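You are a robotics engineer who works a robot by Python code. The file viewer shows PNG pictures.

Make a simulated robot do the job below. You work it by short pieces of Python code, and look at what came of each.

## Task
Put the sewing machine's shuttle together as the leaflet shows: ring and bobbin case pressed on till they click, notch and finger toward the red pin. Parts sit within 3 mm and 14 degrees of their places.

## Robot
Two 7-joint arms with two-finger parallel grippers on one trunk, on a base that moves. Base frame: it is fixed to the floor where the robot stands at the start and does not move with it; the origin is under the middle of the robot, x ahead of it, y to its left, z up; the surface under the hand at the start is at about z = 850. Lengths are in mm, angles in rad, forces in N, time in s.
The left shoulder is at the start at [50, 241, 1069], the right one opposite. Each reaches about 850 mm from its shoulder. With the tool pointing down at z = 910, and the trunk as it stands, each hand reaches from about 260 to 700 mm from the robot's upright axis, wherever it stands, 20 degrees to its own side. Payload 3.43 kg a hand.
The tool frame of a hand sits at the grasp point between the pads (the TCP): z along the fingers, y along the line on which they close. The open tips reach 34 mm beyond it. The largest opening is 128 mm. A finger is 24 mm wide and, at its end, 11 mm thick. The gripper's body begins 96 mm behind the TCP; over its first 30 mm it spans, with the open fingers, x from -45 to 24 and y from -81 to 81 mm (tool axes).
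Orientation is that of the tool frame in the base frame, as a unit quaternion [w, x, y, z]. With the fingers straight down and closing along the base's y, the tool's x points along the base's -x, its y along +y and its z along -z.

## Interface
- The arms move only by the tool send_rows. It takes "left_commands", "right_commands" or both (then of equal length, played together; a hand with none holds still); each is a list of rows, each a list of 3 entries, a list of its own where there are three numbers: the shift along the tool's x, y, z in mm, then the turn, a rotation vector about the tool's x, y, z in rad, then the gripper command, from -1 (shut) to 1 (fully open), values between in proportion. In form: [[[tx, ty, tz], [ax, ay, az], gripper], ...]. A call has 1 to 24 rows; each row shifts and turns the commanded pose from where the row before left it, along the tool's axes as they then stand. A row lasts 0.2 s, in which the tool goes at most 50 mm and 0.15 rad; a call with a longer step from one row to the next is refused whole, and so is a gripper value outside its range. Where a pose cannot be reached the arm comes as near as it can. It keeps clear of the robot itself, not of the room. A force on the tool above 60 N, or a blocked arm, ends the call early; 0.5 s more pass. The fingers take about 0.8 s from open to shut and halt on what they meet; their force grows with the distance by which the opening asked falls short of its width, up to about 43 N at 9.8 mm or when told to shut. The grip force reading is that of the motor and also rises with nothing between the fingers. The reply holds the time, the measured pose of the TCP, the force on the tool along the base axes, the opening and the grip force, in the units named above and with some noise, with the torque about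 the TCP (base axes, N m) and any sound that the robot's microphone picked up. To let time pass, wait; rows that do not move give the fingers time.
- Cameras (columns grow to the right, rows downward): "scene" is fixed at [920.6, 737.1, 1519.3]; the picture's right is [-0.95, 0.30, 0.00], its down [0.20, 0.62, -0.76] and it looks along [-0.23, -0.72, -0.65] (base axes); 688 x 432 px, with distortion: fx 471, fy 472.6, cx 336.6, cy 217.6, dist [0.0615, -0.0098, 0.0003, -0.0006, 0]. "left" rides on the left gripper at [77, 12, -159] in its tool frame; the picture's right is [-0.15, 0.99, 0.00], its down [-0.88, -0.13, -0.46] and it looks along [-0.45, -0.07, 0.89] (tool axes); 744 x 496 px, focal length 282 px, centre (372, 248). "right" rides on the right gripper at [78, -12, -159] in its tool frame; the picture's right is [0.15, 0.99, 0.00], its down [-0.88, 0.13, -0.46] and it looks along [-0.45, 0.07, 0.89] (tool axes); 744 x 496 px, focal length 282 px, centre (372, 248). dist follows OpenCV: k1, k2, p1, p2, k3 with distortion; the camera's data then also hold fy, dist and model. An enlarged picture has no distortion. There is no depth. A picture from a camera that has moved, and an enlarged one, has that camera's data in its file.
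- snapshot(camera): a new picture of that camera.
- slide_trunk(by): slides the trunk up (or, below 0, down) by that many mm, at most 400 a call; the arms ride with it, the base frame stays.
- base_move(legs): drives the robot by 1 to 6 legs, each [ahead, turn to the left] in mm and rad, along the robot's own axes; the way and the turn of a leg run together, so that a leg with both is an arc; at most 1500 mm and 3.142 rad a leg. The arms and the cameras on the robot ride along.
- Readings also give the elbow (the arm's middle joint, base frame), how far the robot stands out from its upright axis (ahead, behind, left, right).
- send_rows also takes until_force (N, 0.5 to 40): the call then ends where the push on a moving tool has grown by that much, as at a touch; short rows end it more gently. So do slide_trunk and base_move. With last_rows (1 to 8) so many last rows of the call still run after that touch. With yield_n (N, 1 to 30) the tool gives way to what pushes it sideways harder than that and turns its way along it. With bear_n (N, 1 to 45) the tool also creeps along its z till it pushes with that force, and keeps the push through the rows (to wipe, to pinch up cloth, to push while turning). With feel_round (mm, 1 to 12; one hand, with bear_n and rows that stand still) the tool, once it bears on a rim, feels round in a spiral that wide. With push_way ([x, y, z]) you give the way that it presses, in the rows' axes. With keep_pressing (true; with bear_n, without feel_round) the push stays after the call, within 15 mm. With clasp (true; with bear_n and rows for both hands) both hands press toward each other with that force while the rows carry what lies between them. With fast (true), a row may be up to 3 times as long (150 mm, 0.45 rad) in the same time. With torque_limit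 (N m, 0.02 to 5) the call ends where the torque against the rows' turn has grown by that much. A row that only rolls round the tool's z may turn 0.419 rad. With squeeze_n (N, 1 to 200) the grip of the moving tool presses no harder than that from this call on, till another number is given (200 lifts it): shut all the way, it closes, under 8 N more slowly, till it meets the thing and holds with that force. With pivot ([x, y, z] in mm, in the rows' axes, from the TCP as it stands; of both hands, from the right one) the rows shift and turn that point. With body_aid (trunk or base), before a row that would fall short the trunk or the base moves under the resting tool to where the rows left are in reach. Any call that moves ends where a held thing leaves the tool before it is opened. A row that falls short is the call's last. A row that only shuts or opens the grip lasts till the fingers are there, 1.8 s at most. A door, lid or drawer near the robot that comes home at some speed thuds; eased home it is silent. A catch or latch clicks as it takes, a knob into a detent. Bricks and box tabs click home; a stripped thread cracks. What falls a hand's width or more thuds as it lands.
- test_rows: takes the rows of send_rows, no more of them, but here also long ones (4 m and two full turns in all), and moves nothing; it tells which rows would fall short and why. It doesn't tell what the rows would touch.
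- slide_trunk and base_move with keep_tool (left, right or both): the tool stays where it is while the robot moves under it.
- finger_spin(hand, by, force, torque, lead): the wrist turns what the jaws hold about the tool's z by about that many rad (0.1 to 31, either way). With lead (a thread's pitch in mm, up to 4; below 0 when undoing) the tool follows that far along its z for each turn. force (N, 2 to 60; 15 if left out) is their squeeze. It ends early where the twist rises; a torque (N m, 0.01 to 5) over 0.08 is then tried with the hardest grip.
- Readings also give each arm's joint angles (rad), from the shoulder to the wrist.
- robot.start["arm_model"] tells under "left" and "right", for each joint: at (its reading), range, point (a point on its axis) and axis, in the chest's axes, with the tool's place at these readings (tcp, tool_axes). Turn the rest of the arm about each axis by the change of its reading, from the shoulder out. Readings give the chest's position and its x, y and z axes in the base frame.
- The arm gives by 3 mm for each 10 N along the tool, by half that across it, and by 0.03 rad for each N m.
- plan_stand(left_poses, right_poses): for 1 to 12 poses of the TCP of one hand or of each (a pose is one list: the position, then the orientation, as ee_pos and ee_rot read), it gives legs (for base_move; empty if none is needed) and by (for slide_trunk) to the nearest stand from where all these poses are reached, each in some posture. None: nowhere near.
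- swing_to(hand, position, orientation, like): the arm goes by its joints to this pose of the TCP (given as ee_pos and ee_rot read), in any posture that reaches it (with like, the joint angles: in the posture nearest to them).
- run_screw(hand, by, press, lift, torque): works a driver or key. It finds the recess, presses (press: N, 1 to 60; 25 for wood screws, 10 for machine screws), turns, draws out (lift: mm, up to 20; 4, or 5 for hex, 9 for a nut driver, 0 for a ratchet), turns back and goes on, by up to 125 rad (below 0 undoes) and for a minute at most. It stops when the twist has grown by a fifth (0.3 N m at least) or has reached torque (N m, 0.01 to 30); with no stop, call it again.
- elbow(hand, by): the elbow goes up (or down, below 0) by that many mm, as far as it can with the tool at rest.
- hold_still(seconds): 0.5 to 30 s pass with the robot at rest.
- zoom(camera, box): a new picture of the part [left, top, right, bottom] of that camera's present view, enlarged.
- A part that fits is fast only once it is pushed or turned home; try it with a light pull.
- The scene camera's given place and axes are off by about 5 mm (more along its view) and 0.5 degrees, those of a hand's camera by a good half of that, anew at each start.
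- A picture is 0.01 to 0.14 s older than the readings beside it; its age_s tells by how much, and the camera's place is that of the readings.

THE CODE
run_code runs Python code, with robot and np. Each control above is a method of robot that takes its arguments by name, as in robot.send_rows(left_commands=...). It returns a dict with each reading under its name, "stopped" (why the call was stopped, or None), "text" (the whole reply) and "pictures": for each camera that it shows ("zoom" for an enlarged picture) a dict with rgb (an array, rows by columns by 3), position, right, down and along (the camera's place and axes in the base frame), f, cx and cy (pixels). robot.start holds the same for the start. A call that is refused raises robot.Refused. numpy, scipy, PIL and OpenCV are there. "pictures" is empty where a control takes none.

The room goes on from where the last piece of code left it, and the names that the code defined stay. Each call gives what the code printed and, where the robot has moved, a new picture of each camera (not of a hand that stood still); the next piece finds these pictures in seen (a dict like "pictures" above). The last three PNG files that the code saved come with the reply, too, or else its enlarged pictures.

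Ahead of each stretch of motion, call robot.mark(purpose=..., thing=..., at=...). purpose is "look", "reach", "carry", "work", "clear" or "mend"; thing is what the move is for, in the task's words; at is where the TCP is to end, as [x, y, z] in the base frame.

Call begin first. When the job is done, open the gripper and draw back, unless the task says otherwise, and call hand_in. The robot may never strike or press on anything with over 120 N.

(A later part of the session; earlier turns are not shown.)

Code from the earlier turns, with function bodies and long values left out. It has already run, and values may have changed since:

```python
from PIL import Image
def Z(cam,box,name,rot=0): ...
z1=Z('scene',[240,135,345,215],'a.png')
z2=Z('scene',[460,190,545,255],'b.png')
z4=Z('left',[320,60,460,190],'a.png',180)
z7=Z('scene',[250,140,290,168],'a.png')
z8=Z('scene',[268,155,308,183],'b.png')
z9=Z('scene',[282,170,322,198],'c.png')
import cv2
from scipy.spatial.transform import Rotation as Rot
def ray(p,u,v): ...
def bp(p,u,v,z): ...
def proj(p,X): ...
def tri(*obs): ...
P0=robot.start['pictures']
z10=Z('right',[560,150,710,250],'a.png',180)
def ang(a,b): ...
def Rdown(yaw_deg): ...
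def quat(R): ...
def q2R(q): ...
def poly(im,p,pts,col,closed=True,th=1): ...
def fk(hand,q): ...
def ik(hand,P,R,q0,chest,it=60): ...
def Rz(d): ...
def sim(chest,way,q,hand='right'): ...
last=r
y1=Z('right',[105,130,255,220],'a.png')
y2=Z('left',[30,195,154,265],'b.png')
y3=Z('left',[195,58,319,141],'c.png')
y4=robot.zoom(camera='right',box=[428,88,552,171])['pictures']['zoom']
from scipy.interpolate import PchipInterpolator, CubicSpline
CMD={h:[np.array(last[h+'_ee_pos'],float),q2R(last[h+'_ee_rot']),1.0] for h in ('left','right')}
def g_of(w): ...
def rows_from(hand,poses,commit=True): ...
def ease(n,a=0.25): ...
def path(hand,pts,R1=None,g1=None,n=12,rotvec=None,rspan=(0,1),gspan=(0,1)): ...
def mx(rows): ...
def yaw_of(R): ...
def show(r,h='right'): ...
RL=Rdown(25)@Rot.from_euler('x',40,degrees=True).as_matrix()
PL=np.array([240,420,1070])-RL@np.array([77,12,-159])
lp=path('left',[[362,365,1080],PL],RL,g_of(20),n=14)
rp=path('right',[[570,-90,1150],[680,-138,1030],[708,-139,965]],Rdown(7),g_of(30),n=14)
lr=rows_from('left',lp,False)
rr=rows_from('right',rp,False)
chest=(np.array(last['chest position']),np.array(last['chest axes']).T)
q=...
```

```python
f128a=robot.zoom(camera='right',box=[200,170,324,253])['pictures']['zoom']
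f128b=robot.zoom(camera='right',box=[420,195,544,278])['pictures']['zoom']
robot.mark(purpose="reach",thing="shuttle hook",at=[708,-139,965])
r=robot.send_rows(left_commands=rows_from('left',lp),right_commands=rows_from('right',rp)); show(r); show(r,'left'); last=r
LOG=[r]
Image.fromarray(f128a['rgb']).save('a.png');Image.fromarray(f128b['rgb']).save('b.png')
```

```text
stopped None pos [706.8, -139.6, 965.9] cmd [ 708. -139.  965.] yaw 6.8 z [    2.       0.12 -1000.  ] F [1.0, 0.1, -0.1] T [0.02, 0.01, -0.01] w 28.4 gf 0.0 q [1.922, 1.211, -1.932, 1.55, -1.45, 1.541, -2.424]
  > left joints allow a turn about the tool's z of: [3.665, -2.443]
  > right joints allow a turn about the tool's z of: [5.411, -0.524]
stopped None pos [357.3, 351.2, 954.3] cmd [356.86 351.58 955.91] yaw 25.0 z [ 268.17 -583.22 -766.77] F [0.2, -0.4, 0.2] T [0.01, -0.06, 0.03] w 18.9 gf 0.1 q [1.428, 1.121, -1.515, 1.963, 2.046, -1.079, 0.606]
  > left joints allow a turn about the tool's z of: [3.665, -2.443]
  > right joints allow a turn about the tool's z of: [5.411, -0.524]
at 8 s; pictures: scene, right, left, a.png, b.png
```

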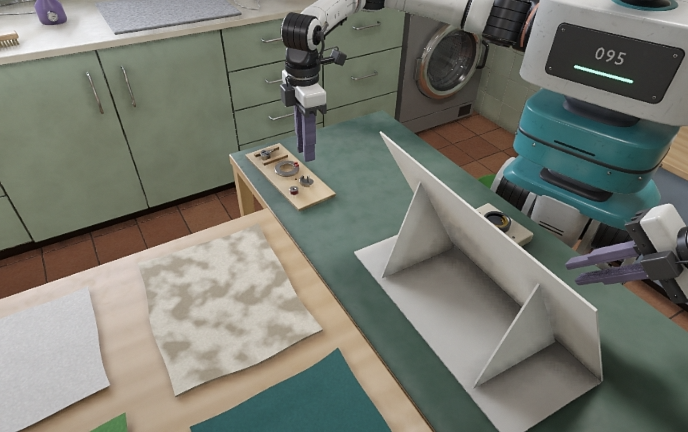

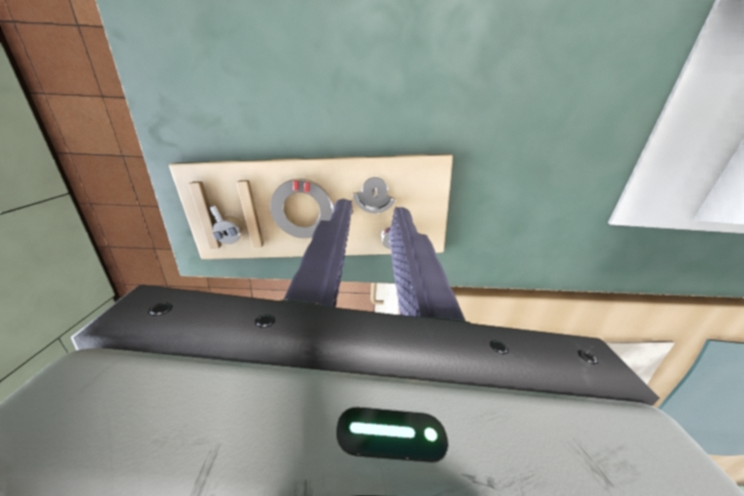

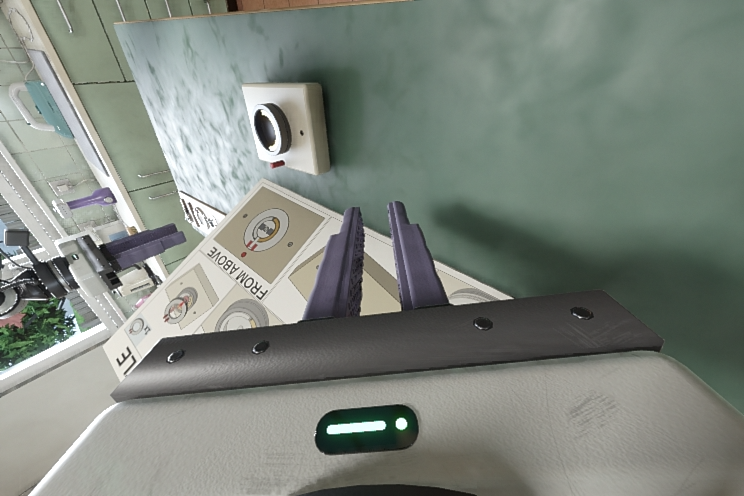

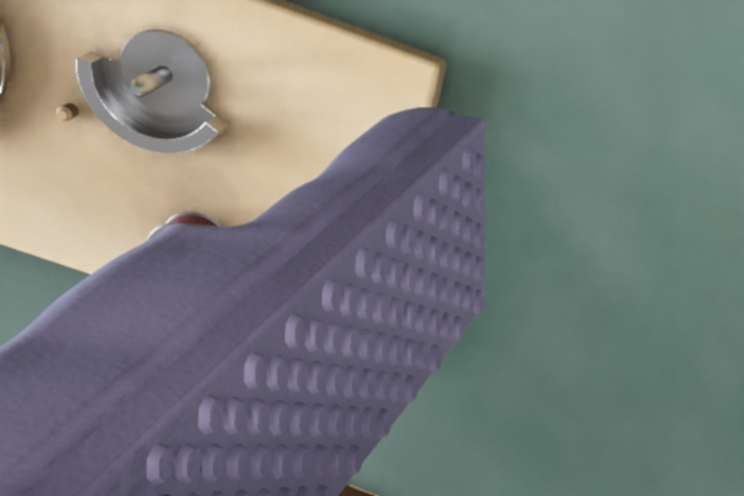

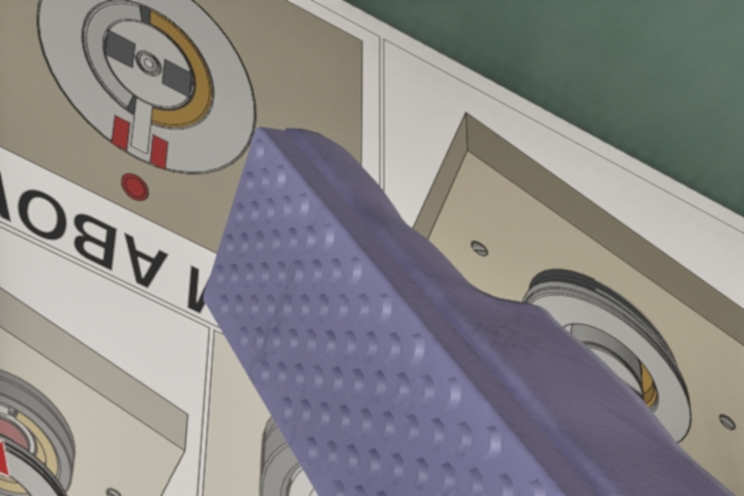

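```python
P2=dict(seen)
w1=Z('right',[312,165,436,248],'a.png')
w2=Z('right',[165,150,345,270],'b.png')
w3=Z('left',[205,75,355,175],'c.png')
w4=robot.zoom(camera='right',box=[330,145,510,265])['pictures']['zoom']
w5=robot.zoom(camera='scene',box=[250,130,365,202])['pictures']['zoom']
def camR(p): 
    M=np.array([p['right'],p['down'],p['along']]).T; u,s,vt=np.linalg.svd(M); return u@vt
for p,rr_ in ((P0['right'],robot.start),(w1,last)):
    R=q2R(rr_['right_ee_rot']); print(R.T@(p['position']-np.array(rr_['right_ee_pos'])),(R.T@camR(p)).T.ravel()*100)
```

```text
[  76.3  -10.7 -158.4] [ 14.7   98.91   0.11 -88.07  13.14 -45.51 -45.03   6.59  89.04]
[  76.25   -9.66 -158.25] [ 14.46  98.95   0.01 -88.01  12.87 -45.7  -45.22   6.6   88.95]
at 8 s; pictures: a.png, b.png, c.png
```

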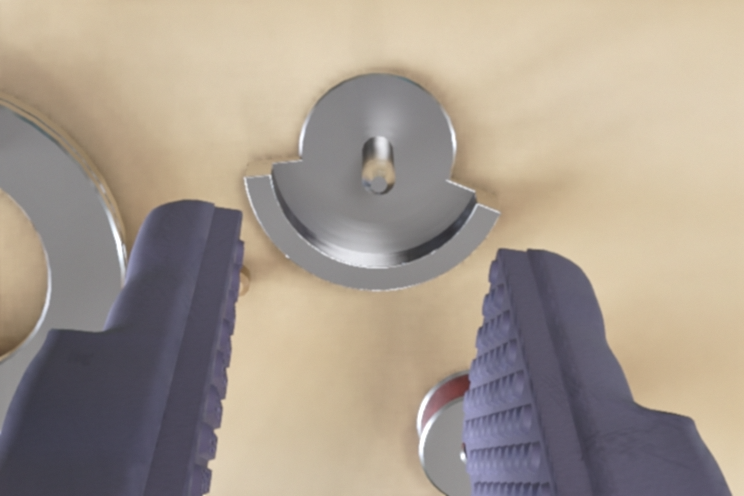

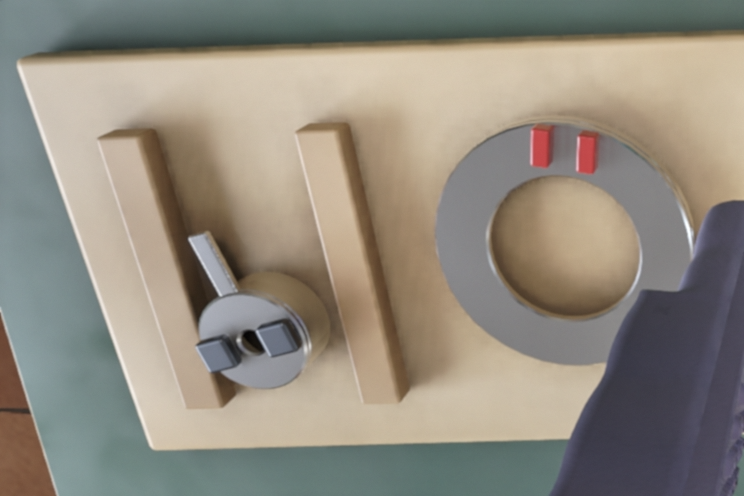

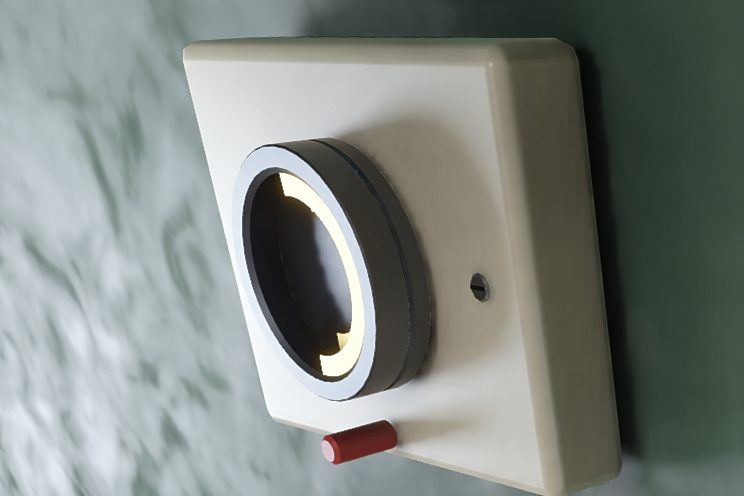

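```python
from scipy.optimize import least_squares
MOUNT=[]
def addmount(p,pos,q):
    R=q2R(q); MOUNT.append((R.T@(p['position']-np.array(pos)),R.T@camR(p)))
addmount(P0['right'],robot.start['right_ee_pos'],robot.start['right_ee_rot'])
addmount(y1,[521.6,27.4,1175.5],[0.0,-0.258,0.966,0.0])
addmount(w1,last['right_ee_pos'],last['right_ee_rot'])
print([m[0] for m in MOUNT])
def mount(): return np.mean([m[0] for m in MOUNT],0),Rot.from_matrix([m[1] for m in MOUNT]).mean().as_matrix()
def toolpose(p):
    t,Rm=mount(); R=camR(p)@Rm.T; return p['position']-R@t,R
def tag(p,cam,st): p['cam']=cam;p['st']=st
for p in (z4,): tag(p,'left',0)
for p in (z10,): tag(p,'right',0)
for p in (z1,z2,z7,z8,z9,w5): tag(p,'scene',0)
for p in (y2,y3): tag(p,'left',1)
for p in (y1,y4,f128a,f128b): tag(p,'right',1)
for p in (w1,w2,w4): tag(p,'right',2)
tag(w3,'left',2)
fl=lambda u,v:(743-u,495-v)
OBS={
'screwL':[(z4,*fl(259,286)),(z10,*fl(191,228)),(z2,418,315),(y3,553,276),(y4,516,325),(w3,478,287)],
'screwR':[(z4,*fl(507,163)),(z10,*fl(543,183)),(y3,197,242),(y4,208,182)],
'pin':[(z4,*fl(338,106)),(z10,*fl(357,53)),(y3,368,425),(y4,307,410),(w3,328,450)],
'post':[(y1,582,295),(y2,263,203),(z9,438,80),(w1,378,184)],
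'wallA':[(y1,532,272),(y2,231,191),(z9,360,78),(w1,244,178)],
'wallB':[(y1,649,334),(y2,369,220),(z9,461,222),(w1,500,213)],
'case':[(y1,115,230),(z7,270,203),(w2,249,342)],
'ftip':[(y1,100,144),(z7,399,143),(w2,197,236)],
'lugA':[(y1,371,185),(z8,463,110),(w2,540,147)],
'lugB':[(y1,402,202),(z8,486,144),(w2,586,154)],
'padA':[(y1,87,228),(z7,239,164),(w2,216,355)],
'padB':[(y1,137,235),(z7,304,202),(w2,277,340)],
'bobbin':[(y2,397,334),(z9,217,287)],
'peg':[(y1,521,317),(y2,254,240),(z9,243,122)],
}
FING=[(f128a,485,120,1,-1,128),(f128a,486,310,-1,-1,128),(f128b,258,127,1,1,128),(f128b,204,290,-1,1,128),(w1,242,211,1,-1,28.4),(w1,498,249,1,1,28.4)]
TOOLOBS=[]
CAL={}
def cor(p,cal=None,view=True):
    cal=cal or CAL; R=camR(p); c=cal[p['cam']]
    pos=p['position']+R@c[:3]; R=R@Rot.from_rotvec(c[3:]*1e-3).as_matrix()
    k=(p['cam'],p.get('st'))
    if view and k in cal:
        c=cal[k]; pos=pos+c[:3]; R=Rot.from_rotvec(c[3:]*1e-3).as_matrix()@R
    if p.get('st')==0 and p['cam']!='scene':
        o=cal['odo']; Q=Rot.from_rotvec([0,0,o[2]*1e-3]).as_matrix(); pos=Q@pos+[o[0],o[1],0]; R=Q@R
    q=dict(p); q.update(position=pos,right=R[:,0],down=R[:,1],along=R[:,2],cx=p['cx']-.5,cy=p['cy']-.5); return q
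def BA(verbose=True):
    names=list(OBS); views=sorted({(o[0]['cam'],o[0]['st']) for n in names for o in OBS[n] if o[0]['cam']!='scene'})
    tp={id(f[0]):toolpose(f[0]) for f in FING}
    def unpack(x):
        cal={'right':x[0:6],'left':x[6:12],'scene':x[12:18],'odo':x[18:21],'fing':x[21:24]}
        for i,v in enumerate(views): cal[v]=x[24+6*i:30+6*i]
        return cal,x[24+6*len(views):].reshape(-1,3)
    def res(x,rep=False):
        cal,X=unpack(x); out=[]; cache={}
        for n,Xn in zip(names,X):
            ee=[]
            for p,u,v in OBS[n]:
                if id(p) not in cache: cache[id(p)]=cor(p,cal)
                e=proj(cache[id(p)],Xn)[0]-[u,v]; out+=list(e/(2.5 if p['cam']=='scene' else 1.2)); ee.append(round(float(np.linalg.norm(e)),1))
            if rep: print(n,Xn,ee)
        for p,u,v,sx,sy,w in FING:
            t,R=tp[id(p)]; f=cal['fing']
            e=proj(cor(p,cal,False),t+R@[sx*(12+f[0]),sy*(w/2+f[1]),34+f[2]])[0]-[u,v]; out+=list(e/2.5)
            if rep: print('f',e,end=' ')
        for k in ('right','left'): out+=list(cal[k]/[2,2,2.5,4,4,4])
        out+=list(cal['scene']/[4,4,8,7,7,7])+list(cal['odo']/[3,3,5])+list(cal['fing']/[1.5,1.5,.7])
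        for v in views: out+=list(cal[v]/[.4,.4,.4,1,1,1])
        return np.array(out)
    x0=np.r_[np.zeros(24+6*len(views)),np.concatenate([tri(*OBS[n])[0] for n in names])]
    s=least_squares(res,x0,loss='soft_l1',f_scale=2,max_nfev=15); cal,X=unpack(s.x); CAL.clear(); CAL.update(cal)
    if verbose: res(s.x,True); print(); print(cal,s.cost)
    return dict(zip(names,X))
PT=BA()
```

```text
[array([  76.3,  -10.7, -158.4]), array([  75.39,   -9.93, -159.1 ]), array([  76.25,   -9.66, -158.25])]
screwL [369.35 186.02 876.1 ] [1.0, 0.3, 0.5, 0.3, 0.6, 0.4]
screwR [394.83  99.5  876.44] [0.6, 0.2, 0.6, 0.4]
pin [418.54 153.49 892.78] [0.6, 0.4, 0.7, 0.8, 0.6]
post [ 704.64 -136.53  879.36] [2.4, 0.5, 0.6, 0.9]
wallA [ 712.4  -155.81  868.39] [1.0, 0.4, 2.5, 0.1]
wallB [ 707.47 -115.78  868.43] [1.8, 0.2, 2.0, 0.2]
case [ 779.71 -266.38  873.75] [1.5, 1.8, 0.6]
ftip [ 756.11 -278.78  873.01] [0.3, 2.0, 0.4]
lugA [ 716.42 -207.33  871.95] [0.6, 2.4, 0.3]
lugB [ 715.37 -197.41  871.9 ] [0.2, 1.4, 0.3]
padA [ 782.76 -271.95  877.63] [1.3, 2.9, 0.5]
padB [ 775.15 -258.5   877.52] [0.7, 1.1, 0.2]
bobbin [ 746.26 -107.52  871.01] [0.0, 0.1]
peg [ 731.05 -153.48  865.41] [0.1, 0.3, 0.8]
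f [0.16 2.2 ] f [-0.68 -3.27] f [-0.94 -1.97] f [0.53 4.89] f [0.17 0.83] f [-0.22 -1.35] 
{'right': array([-0.54,  2.12,  1.15,  2.53, -0.86,  1.02]), 'left': array([-1.58,  0.54, -0.91, -4.83, -5.74,  0.16]), 'scene': array([-0.35, -2.31,  3.44,  0.53,  6.29, -2.17]), 'odo': array([0.08, 1.51, 0.15]), 'fing': array([-0.41,  1.13,  0.13]), ('left', 0): array([-0.03,  0.03,  0.04,  0.09,  0.06, -0.04]), ('left', 1): array([ 0.22, -0.02,  0.05, -0.17, -0.86, -0.06]), ('left', 2): array([-0.13, -0.07, -0.06,  0.05,  0.27, -0.24]), ('right', 0): array([ 0.03, -0.01, -0.  , -0.06, -0.1 , -0.08]), ('right', 1): array([-0.25, -0.02,  0.08, -0.32,  0.56, -0.3 ]), ('right', 2): array([ 0.15,  0.1 , -0.11,  0.2 , -0.19,  0.51])} 18.94861963387545
at 8 s; pictures: none, as the robot has not moved
```

```python
def ortho(p,c,z,half=32,s=10,yaw=0,grid=True):
    n=int(2*half*s); a=(np.arange(n)-n/2)/s; U,V=np.meshgrid(a,a)
    X=np.stack([-V,-U,0*U],-1).reshape(-1,3)@Rz(yaw).T+[c[0],c[1],z]
    uv=proj(cor(p),X).reshape(n,n,2).astype(np.float32)
    im=cv2.remap(p['rgb'],uv[...,0],uv[...,1],cv2.INTER_CUBIC)
    if grid:
        for k in range(-int(half),int(half)+1):
            L=8 if k%5==0 else 3; x=int(n/2+k*s)
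            cv2.line(im,(x,n//2-L),(x,n//2+L),(0,200,0),1);cv2.line(im,(n//2-L,x),(n//2+L,x),(0,200,0),1)
    return im
def save(name,*ims): Image.fromarray(np.hstack(ims)).save(name)
H=(PT['screwL']+PT['screwR'])/2; HY=ang(PT['screwR'],PT['screwL'])-90
print(H,HY,ang(H,PT['pin']),np.linalg.norm((PT['pin']-H)[:2]))
HKY=ang(PT['wallA'],PT['wallB'])-90; print(HKY)
save('a.png',ortho(w1,PT['post'],868.4,26,12,HKY),ortho(w1,PT['post'],860.4,26,12,HKY))
save('b.png',ortho(z4,H,890,32,10,HY),ortho(y4,H,890,32,10,HY))
save('c.png',ortho(w3,H,890,32,10,HY),ortho(z10,H,890,32,10,HY))
```

```text
[382.09 142.76 876.27] 16.407378777256852 16.40030737119128 37.99294923485099
7.026185501984045
at 8 s; pictures: a.png, b.png, c.png
```

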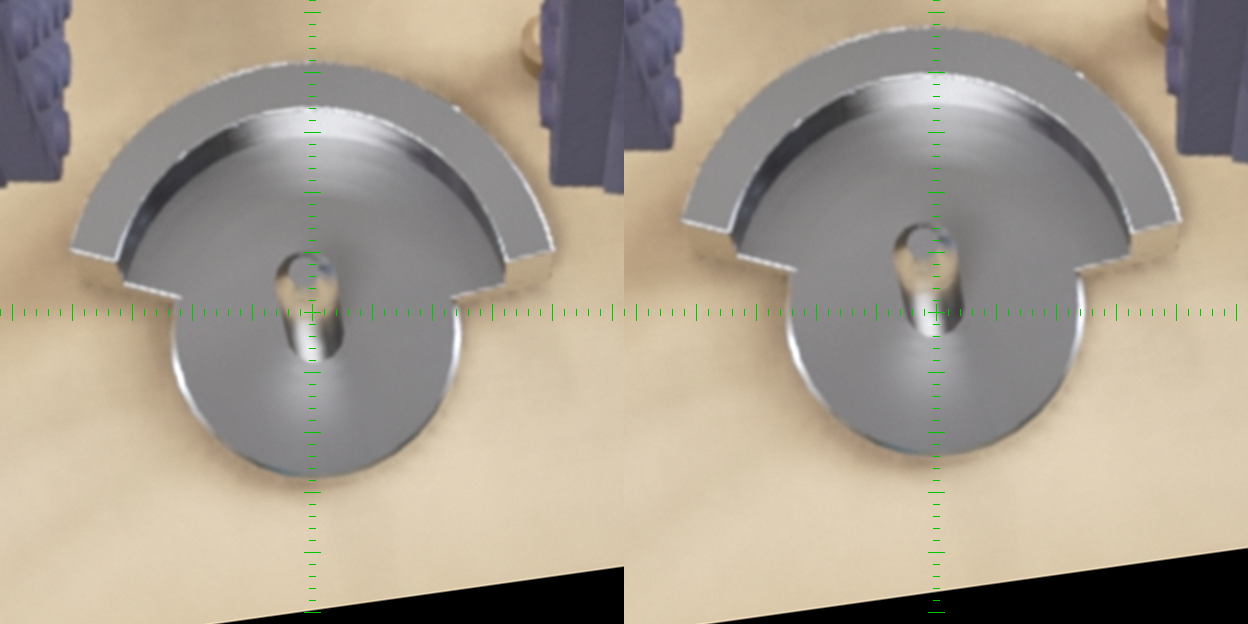

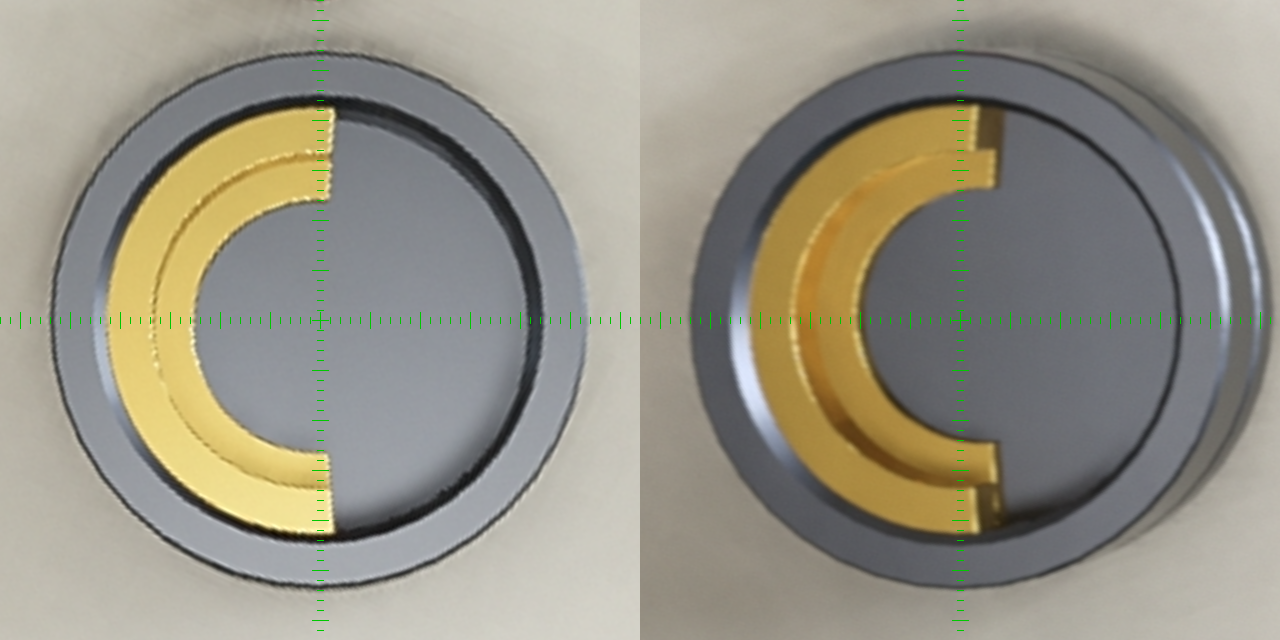

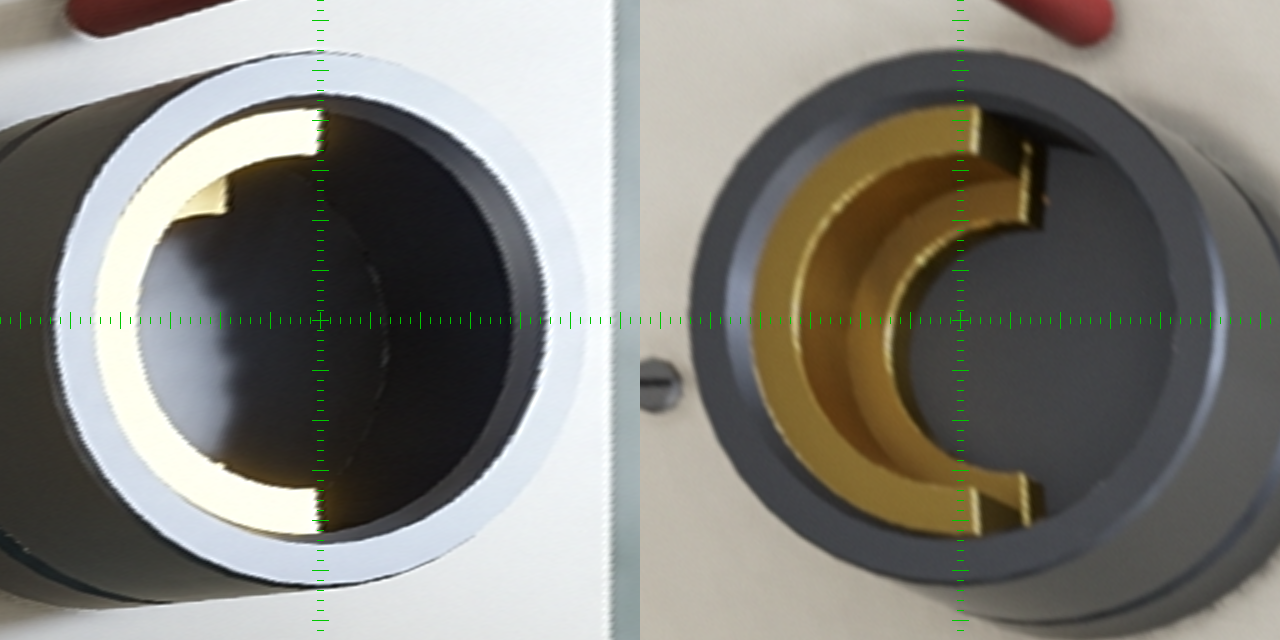

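```python
ST=[2]
def look(box=(312,170,436,253),name=None):
    p=robot.zoom(camera='right',box=list(box))['pictures']['zoom']; tag(p,'right',ST[0])
    if name: Image.fromarray(p['rgb']).save(name)
    return p
def lookL(box=(190,85,314,168),name=None):
    p=robot.zoom(camera='left',box=list(box))['pictures']['zoom']; tag(p,'left',2)
    if name: Image.fromarray(p['rgb']).rotate(-90,expand=True).save(name)
    return p
def lookS(box,name=None):
    p=robot.zoom(camera='scene',box=list(box))['pictures']['zoom']; tag(p,'scene',0)
    if name: Image.fromarray(p['rgb']).save(name)
    return p
def now():
    return toolpose(robot.snapshot(camera='right')['pictures']['right'])
def send(poses,**kw):
    global last
    rows=rows_from('right',poses,False); assert mx(rows)[0]<=50 and mx(rows)[1]<=0.15,mx(rows)
    r=robot.send_rows(right_commands=rows,**kw); rows_from('right',poses); ST[0]+=1; last=r; LOG.append(r); show(r)
    p=robot.snapshot(camera='right')['pictures']['right']; t,R=toolpose(p); print('  cam-derived',t,'yaw %.2f'%yaw_of(R),R[:,2]*1000)
    return r
def aim(P,R=None):
    t,Rn=now(); return CMD['right'][0]+np.array(P)-t,(CMD['right'][1] if R is None else R@Rn.T@CMD['right'][1])
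t,R=now(); print(t,yaw_of(R),R[:,2]*1000)
G=np.array([704.6,-136.6,904.4])
P,R=aim(G,Rdown(HKY))
robot.mark(purpose="reach",thing="shuttle hook",at=G.tolist())
send(path('right',[P],R,g_of(18),n=7))
v1=look(name='a.png'); s1=lookS([275,155,335,195],'b.png')
print(proj(cor(v1),PT['post']),proj(cor(v1),PT['wallA']),proj(cor(v1),PT['wallB']))
```

```text
[ 706.66 -139.23  965.65] 6.7320220535248625 [    3.04     0.24 -1000.  ]
stopped None pos [705.9, -136.2, 904.9] cmd [ 705.94 -136.37  903.75] yaw 7.3 z [    0.13    -2.   -1000.  ] F [-0.1, -0.3, -0.2] T [-0.02, 0.01, 0.03] w 18.7 gf 0.1 q [1.794, 1.203, -1.958, 1.557, -1.489, 1.395, -2.417]
  > right joints allow a turn about the tool's z of: [5.411, -0.524]
  cam-derived [ 704.96 -135.76  905.07] yaw 7.47 [    0.82    -0.32 -1000.  ]
[[351.04 312.4 ]] [[184.3  296.07]] [[505.07 342.  ]]
at 10 s; pictures: scene, right, a.png, b.png
```

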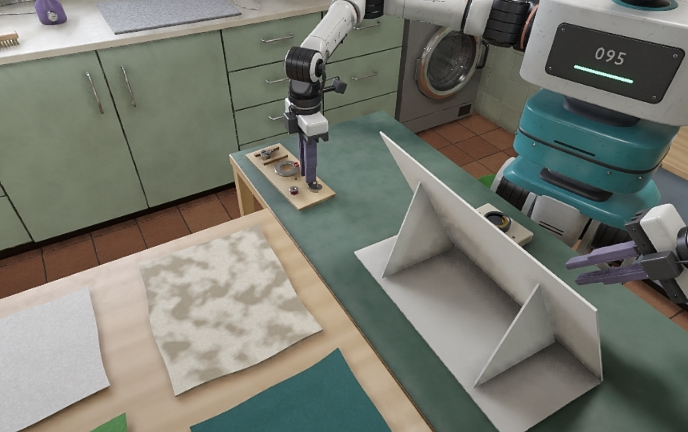

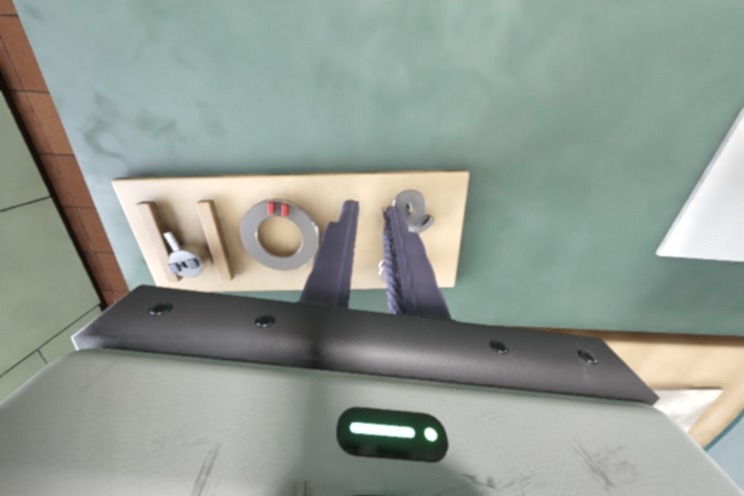

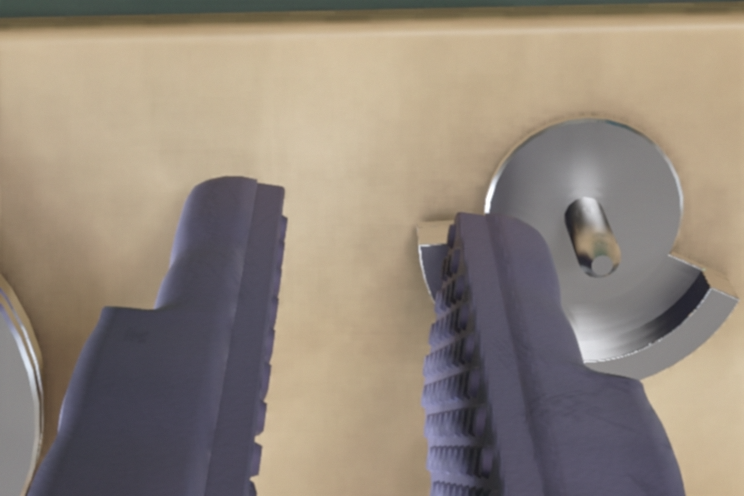

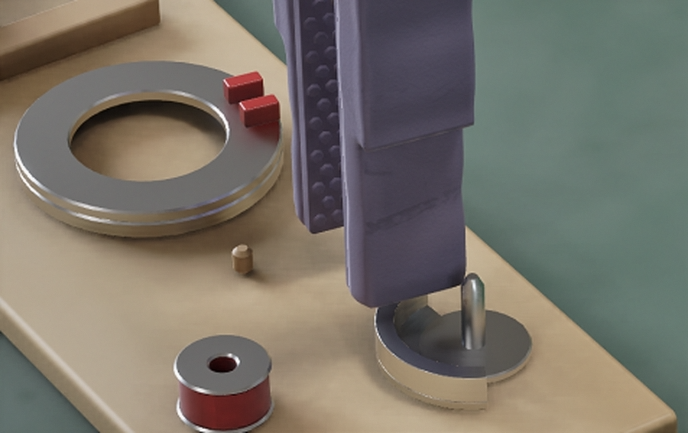

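```python
addmount(v1,last['right_ee_pos'],last['right_ee_rot'])
v2=look((130,180,330,300),'a.png')
for n in ('case','ftip','lugA','lugB','padA','padB'): print(n,proj(cor(v2),PT[n]))
for n in ('peg','bobbin','lugA','lugB','post'): print(n,proj(cor(s1),PT[n]))
A=tri((cor(v1),602,265),(cor(s1),472,276)); B=tri((cor(v1),738,298),(cor(s1),486,377)); print(A,B,bp(cor(v1),418,246,868.4),bp(cor(v1),738,298,868.4),bp(cor(v1),602,265,879.4))
```

```text
case [[199.77 336.79]]
ftip [[134.24 221.2 ]]
lugA [[521.22 128.96]]
lugB [[573.97 137.25]]
padA [[160.67 352.21]]
padB [[228.52 336.57]]
peg [[240.5  248.41]]
bobbin [[222.15 362.94]]
lugA [[243.74  78.34]]
lugB [[259.24 101.64]]
post [[376.62 218.13]]
(array([ 691.04, -110.22,  879.47]), [0.03, 0.03]) (array([694.09, -89.85, 868.26]), [0.01, 0.01]) [ 698.32 -129.89  868.4 ] [694.06 -89.9  868.4 ] [ 691.09 -110.22  879.4 ]
at 10 s; pictures: a.png
```

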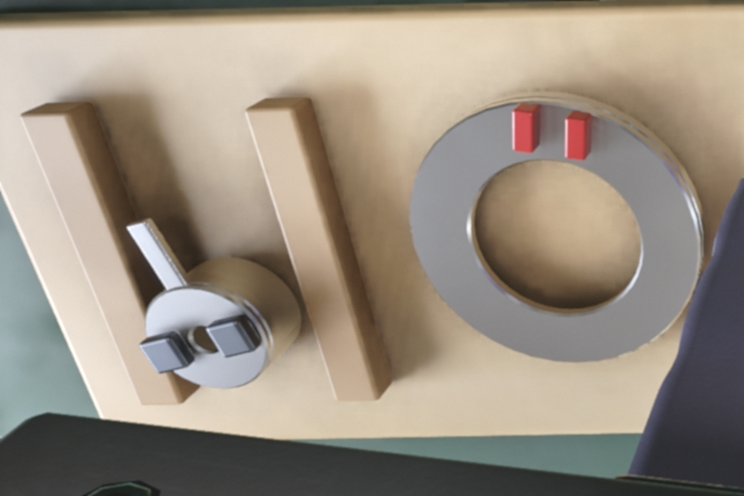

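```python
OBS['post2']=[(v1,602,265),(s1,472,276)]; OBS['wallB2']=[(v1,738,298),(s1,486,377)]
OBS['case'].append((v2,202,338)); OBS['ftip'].append((v2,135,224)); OBS['lugA'].append((v2,522,130)); OBS['lugB'].append((v2,575,138)); OBS['padA'].append((v2,161,355)); OBS['padB'].append((v2,229,338))
FING+= [(v1,285,187,1,-1,18.7),(v1,457,212,1,1,18.7)]
PT=BA(False); print(PT['post2'],PT['wallB2'],CAL['right'])
G=np.r_[PT['post2'][:2],904.4]
P,R=aim(G,Rdown(6.1)); p0=CMD['right'][0]
robot.mark(purpose="mend",thing="shuttle hook",at=(G+[0,0,16]).tolist())
send(path('right',[p0+[0,0,15],p0*0.85+P*0.15+[0,0,21],p0*0.3+P*0.7+[0,0,22],P+[0,0,16]],R,None,n=8))
v3=look(name='a.png')
print(proj(cor(v3),PT['post2']),proj(cor(v3),PT['wallB2']))
```

```text
[ 691.29 -110.45  879.3 ] [694.34 -90.07 868.08] [-0.75  2.24  1.39  2.3  -0.84  1.08]
stopped None pos [692.2, -110.8, 920.0] cmd [ 692.05 -110.95  919.12] yaw 5.7 z [  -6.09    1.7  -999.98] F [0.2, -0.2, 1.0] T [0.04, -0.02, 0.0] w 18.7 gf 0.1 q [1.808, 1.175, -1.927, 1.611, -1.48, 1.433, -2.309]
  > right joints allow a turn about the tool's z of: [5.236, -0.698]
  cam-derived [ 692.21 -110.3   918.68] yaw 5.86 [  -4.4     0.65 -999.99]
[[356.94 269.36]] [[500.67 296.6 ]]
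at 12 s; pictures: scene, right, a.png
```

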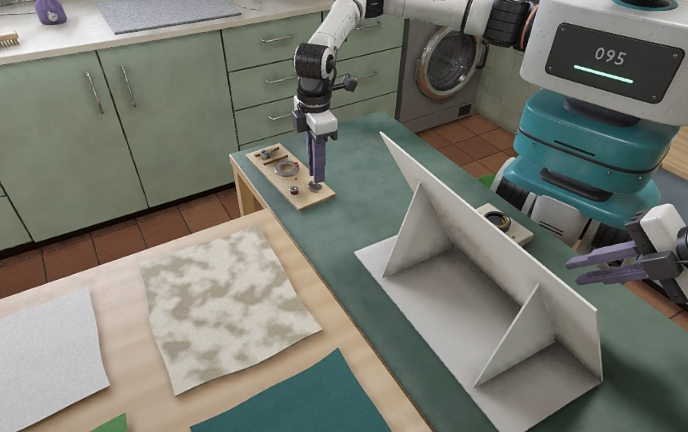

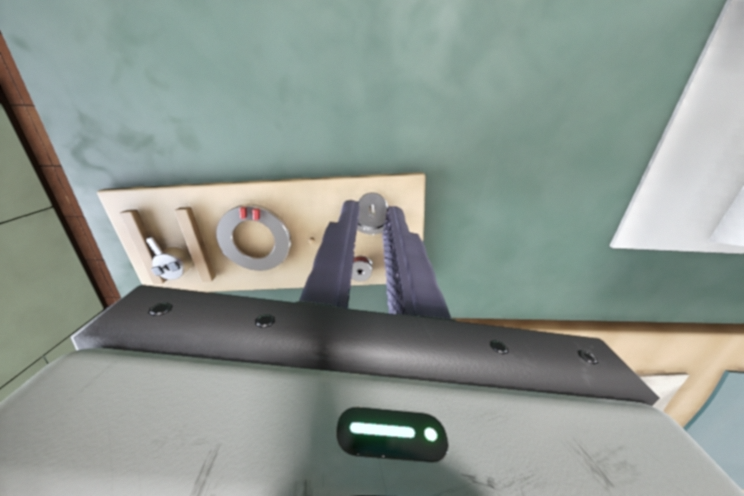

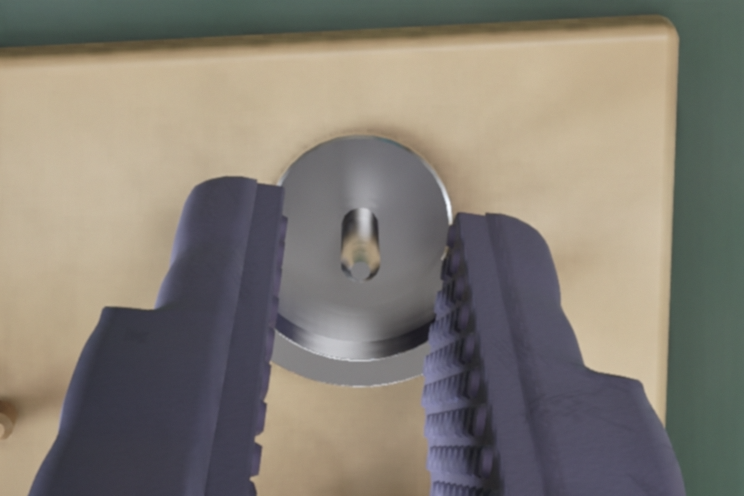

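```python
v3b=look((300,228,424,311),'c.png'); addmount(v3,last['right_ee_pos'],last['right_ee_rot'])
OBS['post2'].append((v3,360,271))
robot.mark(purpose="reach",thing="shuttle hook",at=G.tolist())
P=CMD['right'][0]+[-0.7,0,-14.6]
send(path('right',[P],None,g_of(14),n=4))
v4=look()
print(proj(cor(v4),PT['post2']))
Image.fromarray(v4['rgb']).save('a.png'); s2=lookS([290,165,340,197],'b.png')
```

```text
stopped None pos [691.3, -111.1, 905.8] cmd [ 691.35 -110.95  904.52] yaw 5.7 z [  -6.09    1.7  -999.98] F [0.3, 0.5, -0.8] T [0.0, -0.01, 0.04] w 13.6 gf 0.0 q [1.813, 1.166, -1.983, 1.607, -1.477, 1.382, -2.311]
  > right joints allow a turn about the tool's z of: [5.236, -0.698]
  cam-derived [ 690.92 -109.39  906.49] yaw 5.92 [  -5.12   -0.41 -999.99]
[[346.3  314.16]]
at 13 s; pictures: scene, right, c.png, a.png, b.png
```

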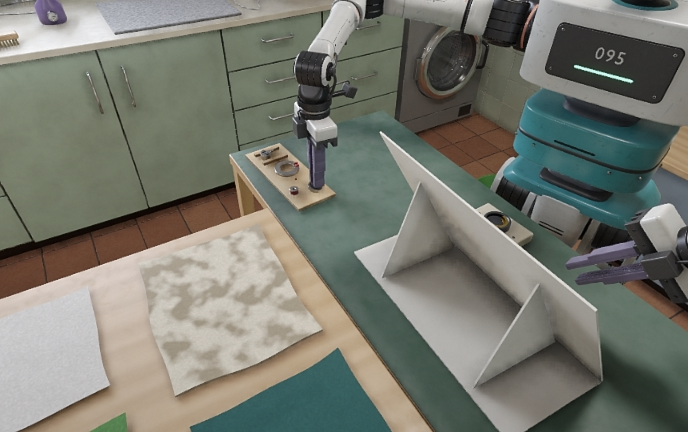

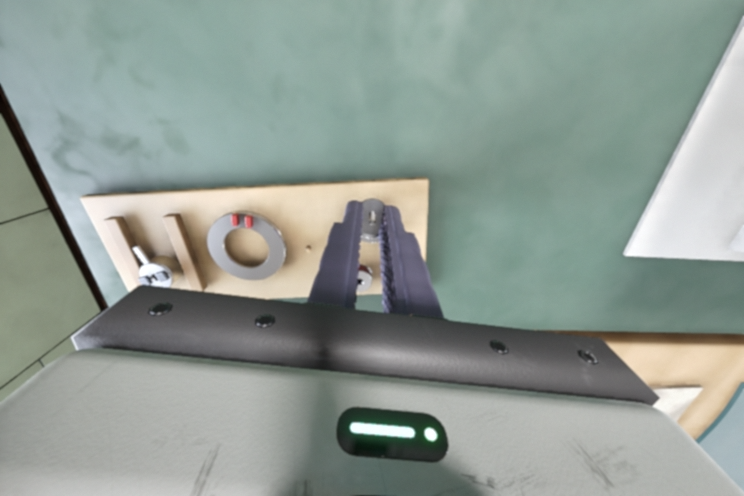

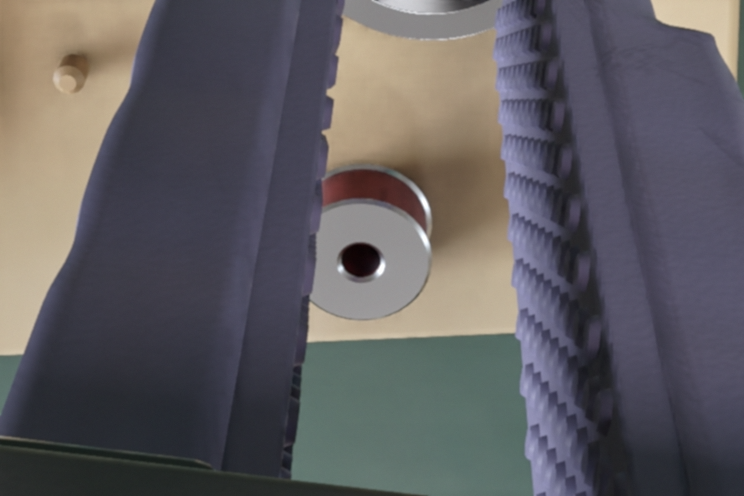

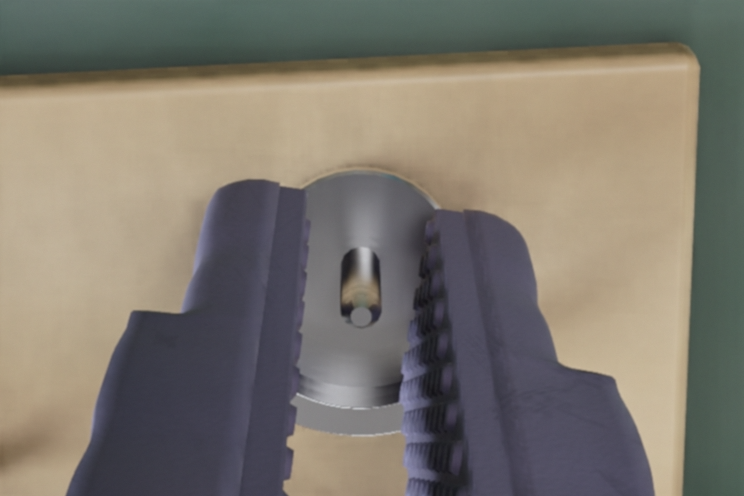

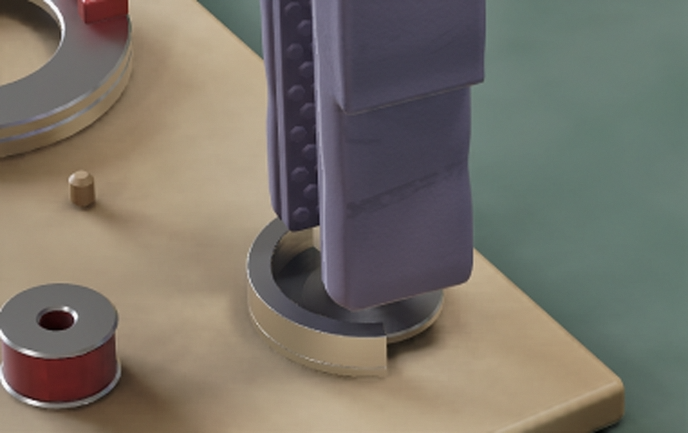

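```python
addmount(v4,last['right_ee_pos'],last['right_ee_rot']); print(np.array([m[0] for m in MOUNT]))
OBS['post2'].append((v4,361,316)); OBS['bobbin'].append((v3b,361,262)); OBS['peg'].append((v3b,67,82))
import inspect
def toolcam(p):
    t,Rm=mount(); c=CAL['right']; R=Rm@Rot.from_rotvec(c[3:]*1e-3).as_matrix()
    return dict(position=t+Rm@c[:3],right=R[:,0],down=R[:,1],along=R[:,2],f=p['f'],cx=p['cx']-.5,cy=p['cy']-.5)
v4b=look((120,200,300,320),'b.png')
PT=BA()
def draw_f(im,p,t,R,w,col=(0,255,0)):
    for s in (-1,1):
        poly(im,p,[t+R@[x,s*y,34] for x,y in ((12,w/2),(12,w/2+11),(-12,w/2+11),(-12,w/2))],col)
im=s2['rgb'].copy(); draw_f(im,cor(s2),np.array([691.3,-110.8,905.3]),Rdown(5.9),13.6); save('a.png',im)
print(bp(toolcam(v4),361,316,26))
```

```text
[[  76.3   -10.7  -158.4 ]
 [  75.39   -9.93 -159.1 ]
 [  76.25   -9.66 -158.25]
 [  76.98   -9.97 -158.67]
 [  76.39   -9.55 -157.18]
 [  76.56   -8.13 -158.97]]
screwL [369.92 186.25 876.21] [1.1, 0.3, 0.8, 0.3, 0.6, 0.4]
screwR [395.39  99.72 876.4 ] [0.6, 0.2, 0.6, 0.4]
pin [419.1  153.7  892.84] [0.5, 0.4, 0.7, 0.8, 0.6]
post [ 705.05 -136.34  879.2 ] [2.3, 0.2, 0.5, 0.9]
wallA [ 712.8  -155.6   868.24] [1.1, 0.6, 2.9, 0.2]
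wallB [ 707.88 -115.57  868.31] [1.9, 0.4, 2.4, 0.2]
case [ 779.99 -266.04  873.51] [1.6, 1.1, 0.8, 0.7]
ftip [ 756.44 -278.4   873.  ] [0.3, 2.2, 0.3, 0.6]
lugA [ 716.77 -207.14  871.79] [0.7, 2.3, 0.3, 0.3]
lugB [ 715.7  -197.22  871.74] [0.4, 1.4, 0.2, 0.3]
padA [ 783.06 -271.63  877.65] [1.8, 2.4, 0.8, 0.7]
padB [ 775.44 -258.28  877.37] [1.0, 1.0, 0.2, 0.4]
bobbin [ 746.49 -107.03  871.11] [0.3, 0.8, 0.2]
peg [ 731.22 -152.81  865.63] [1.3, 0.2, 1.9, 0.8]
post2 [ 691.42 -110.33  879.21] [0.2, 0.8, 0.9, 0.7]
wallB2 [694.46 -89.92 867.99] [0.1, 0.6]
f [0.25 1.61] f [-0.74 -3.58] f [-0.87 -1.71] f [0.28 5.2 ] f [1.12 0.7 ] f [-0.5  -1.47] f [-1.04  0.55] f [ 0.34 -0.02] 
{'right': array([-1.3 ,  2.11,  1.37,  1.67, -0.05,  1.94]), 'left': array([-1.78,  1.02, -0.58, -4.97, -5.41,  0.47]), 'scene': array([-0.58, -2.14,  3.87,  0.48,  6.25, -2.26]), 'odo': array([0.02, 1.81, 0.24]), 'fing': array([-0.4 ,  1.03,  0.09]), ('left', 0): array([-0.02,  0.04,  0.04,  0.12,  0.04, -0.04]), ('left', 1): array([ 0.24, -0.05,  0.05, -0.23, -0.84, -0.08]), ('left', 2): array([-0.12, -0.06, -0.07,  0.08,  0.27, -0.21]), ('right', 0): array([ 0.02, -0.01, -0.02, -0.11, -0.07, -0.06]), ('right', 1): array([-0.27,  0.05,  0.15, -0.29,  0.47, -0.03]), ('right', 2): array([ 0.15,  0.52, -0.12,  0.75, -0.18,  0.97]), ('right', 3): array([-0.04,  0.29, -0.17,  0.54,  0.22, -0.14]), ('right', 4): array([-0.1 , -0.04,  0.14, -0.13, -0.02, -0.14]), ('right', 5): array([ 0.15, -1.01, -0.  , -0.78, -0.17, -0.3 ])} 27.49651824290148
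[ 0.03  0.5  26.  ]
at 13 s; pictures: b.png, a.png
```

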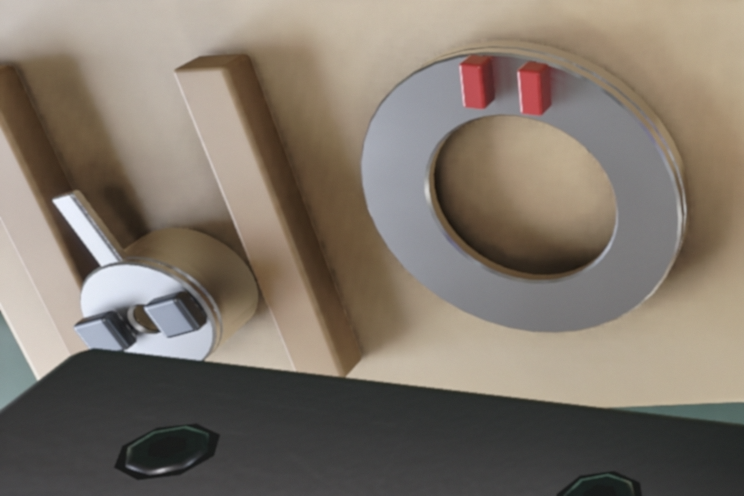

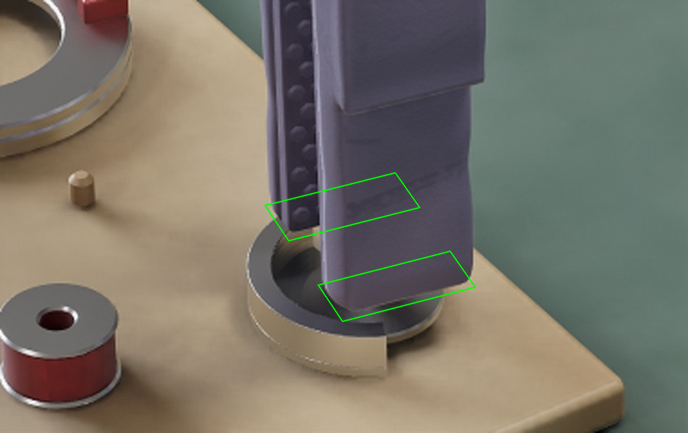

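```python
P,R,_=CMD['right']; P=P+[0,0.3,-1.6]
send([(P,R,g_of(14)),(P,R,-1),(P,R,-1)],squeeze_n=25)
v5=look(name='a.png'); s3=lookS([290,165,340,197],'b.png'); addmount(v5,last['right_ee_pos'],last['right_ee_rot'])
```

```text
stopped None pos [692.6, -109.4, 902.5] cmd [ 691.35 -110.65  902.92] yaw 5.7 z [  -6.09    1.7  -999.98] F [0.0, 0.0, -1.0] T [0.03, 0.01, 0.01] w 3.7 gf 26.3 q [1.808, 1.166, -1.981, 1.607, -1.478, 1.379, -2.311]
  > right joints allow a turn about the tool's z of: [5.236, -0.698]
  cam-derived [ 690.09 -110.84  902.48] yaw 5.80 [  -6.69    0.3  -999.98]
at 15 s; pictures: scene, right, a.png, b.png
```

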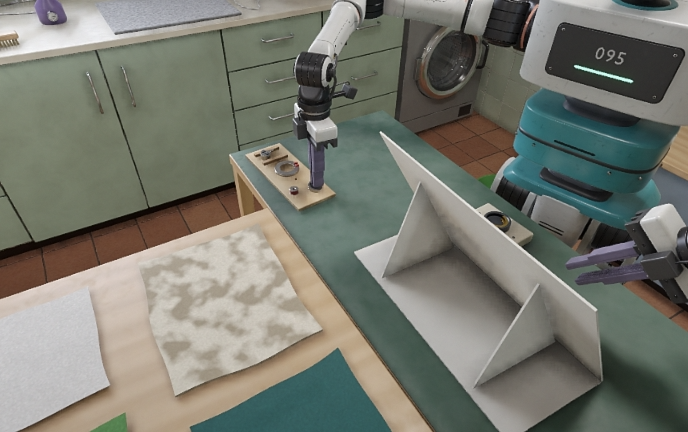

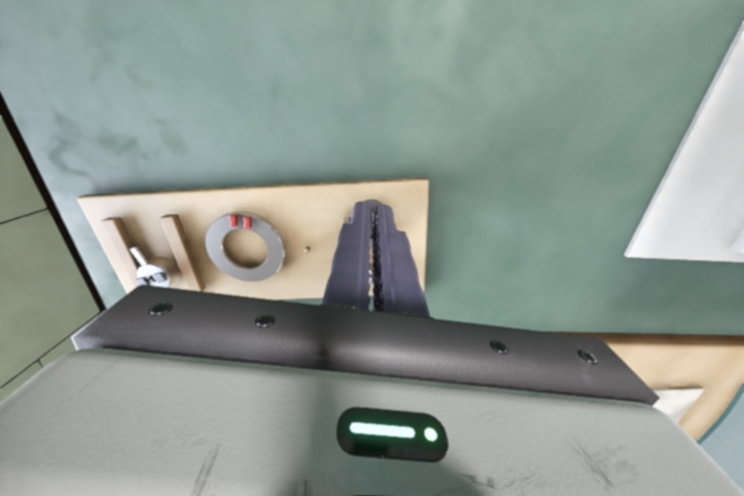

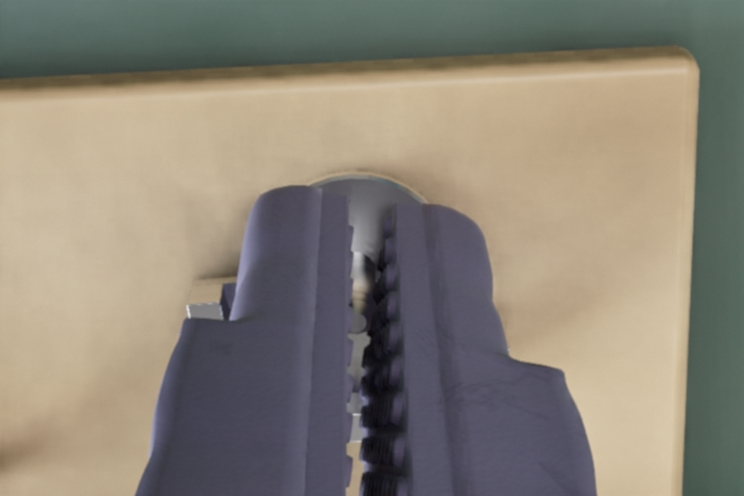

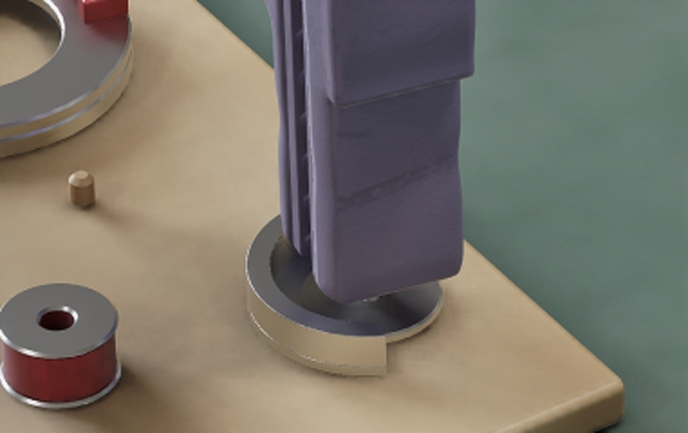

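```python
H=(PT['screwL']+PT['screwR'])/2; HY=ang(PT['screwR'],PT['screwL'])-90; print(H,HY)
p0,R0,_=CMD['right']; T=np.r_[H[:2],944]
robot.mark(purpose="carry",thing="shuttle hook",at=T.tolist())
send(path('right',[p0+[0,0,30],[660,-108,968],[500,-50,978],[405,50,976],[384,132,966],T],Rz(HY-90-6.1)@R0,None,n=22,rspan=(0.08,0.9)))
v6=look(name='a.png'); l6=lookL((185,85,309,178),'b.png'); s6=lookS([470,192,530,232],'c.png'); addmount(v6,last['right_ee_pos'],last['right_ee_rot'])
```

```text
[382.66 142.98 876.3 ] 16.40150607371416
stopped None pos [384.2, 145.8, 944.7] cmd [382.66 142.98 944.  ] yaw -73.7 z [  -2.      4.   -999.99] F [-0.1, 0.3, -0.2] T [0.0, -0.01, 0.03] w 3.7 gf 26.9 q [1.909, 0.365, -1.861, 2.11, -1.375, 1.269, 0.335]
  > right joints allow a turn about the tool's z of: [3.491, -3.316]
  cam-derived [383.33 145.79 944.79] yaw -73.72 [  -1.75    5.94 -999.98]
at 19 s; pictures: scene, right, a.png, b.png, c.png
```

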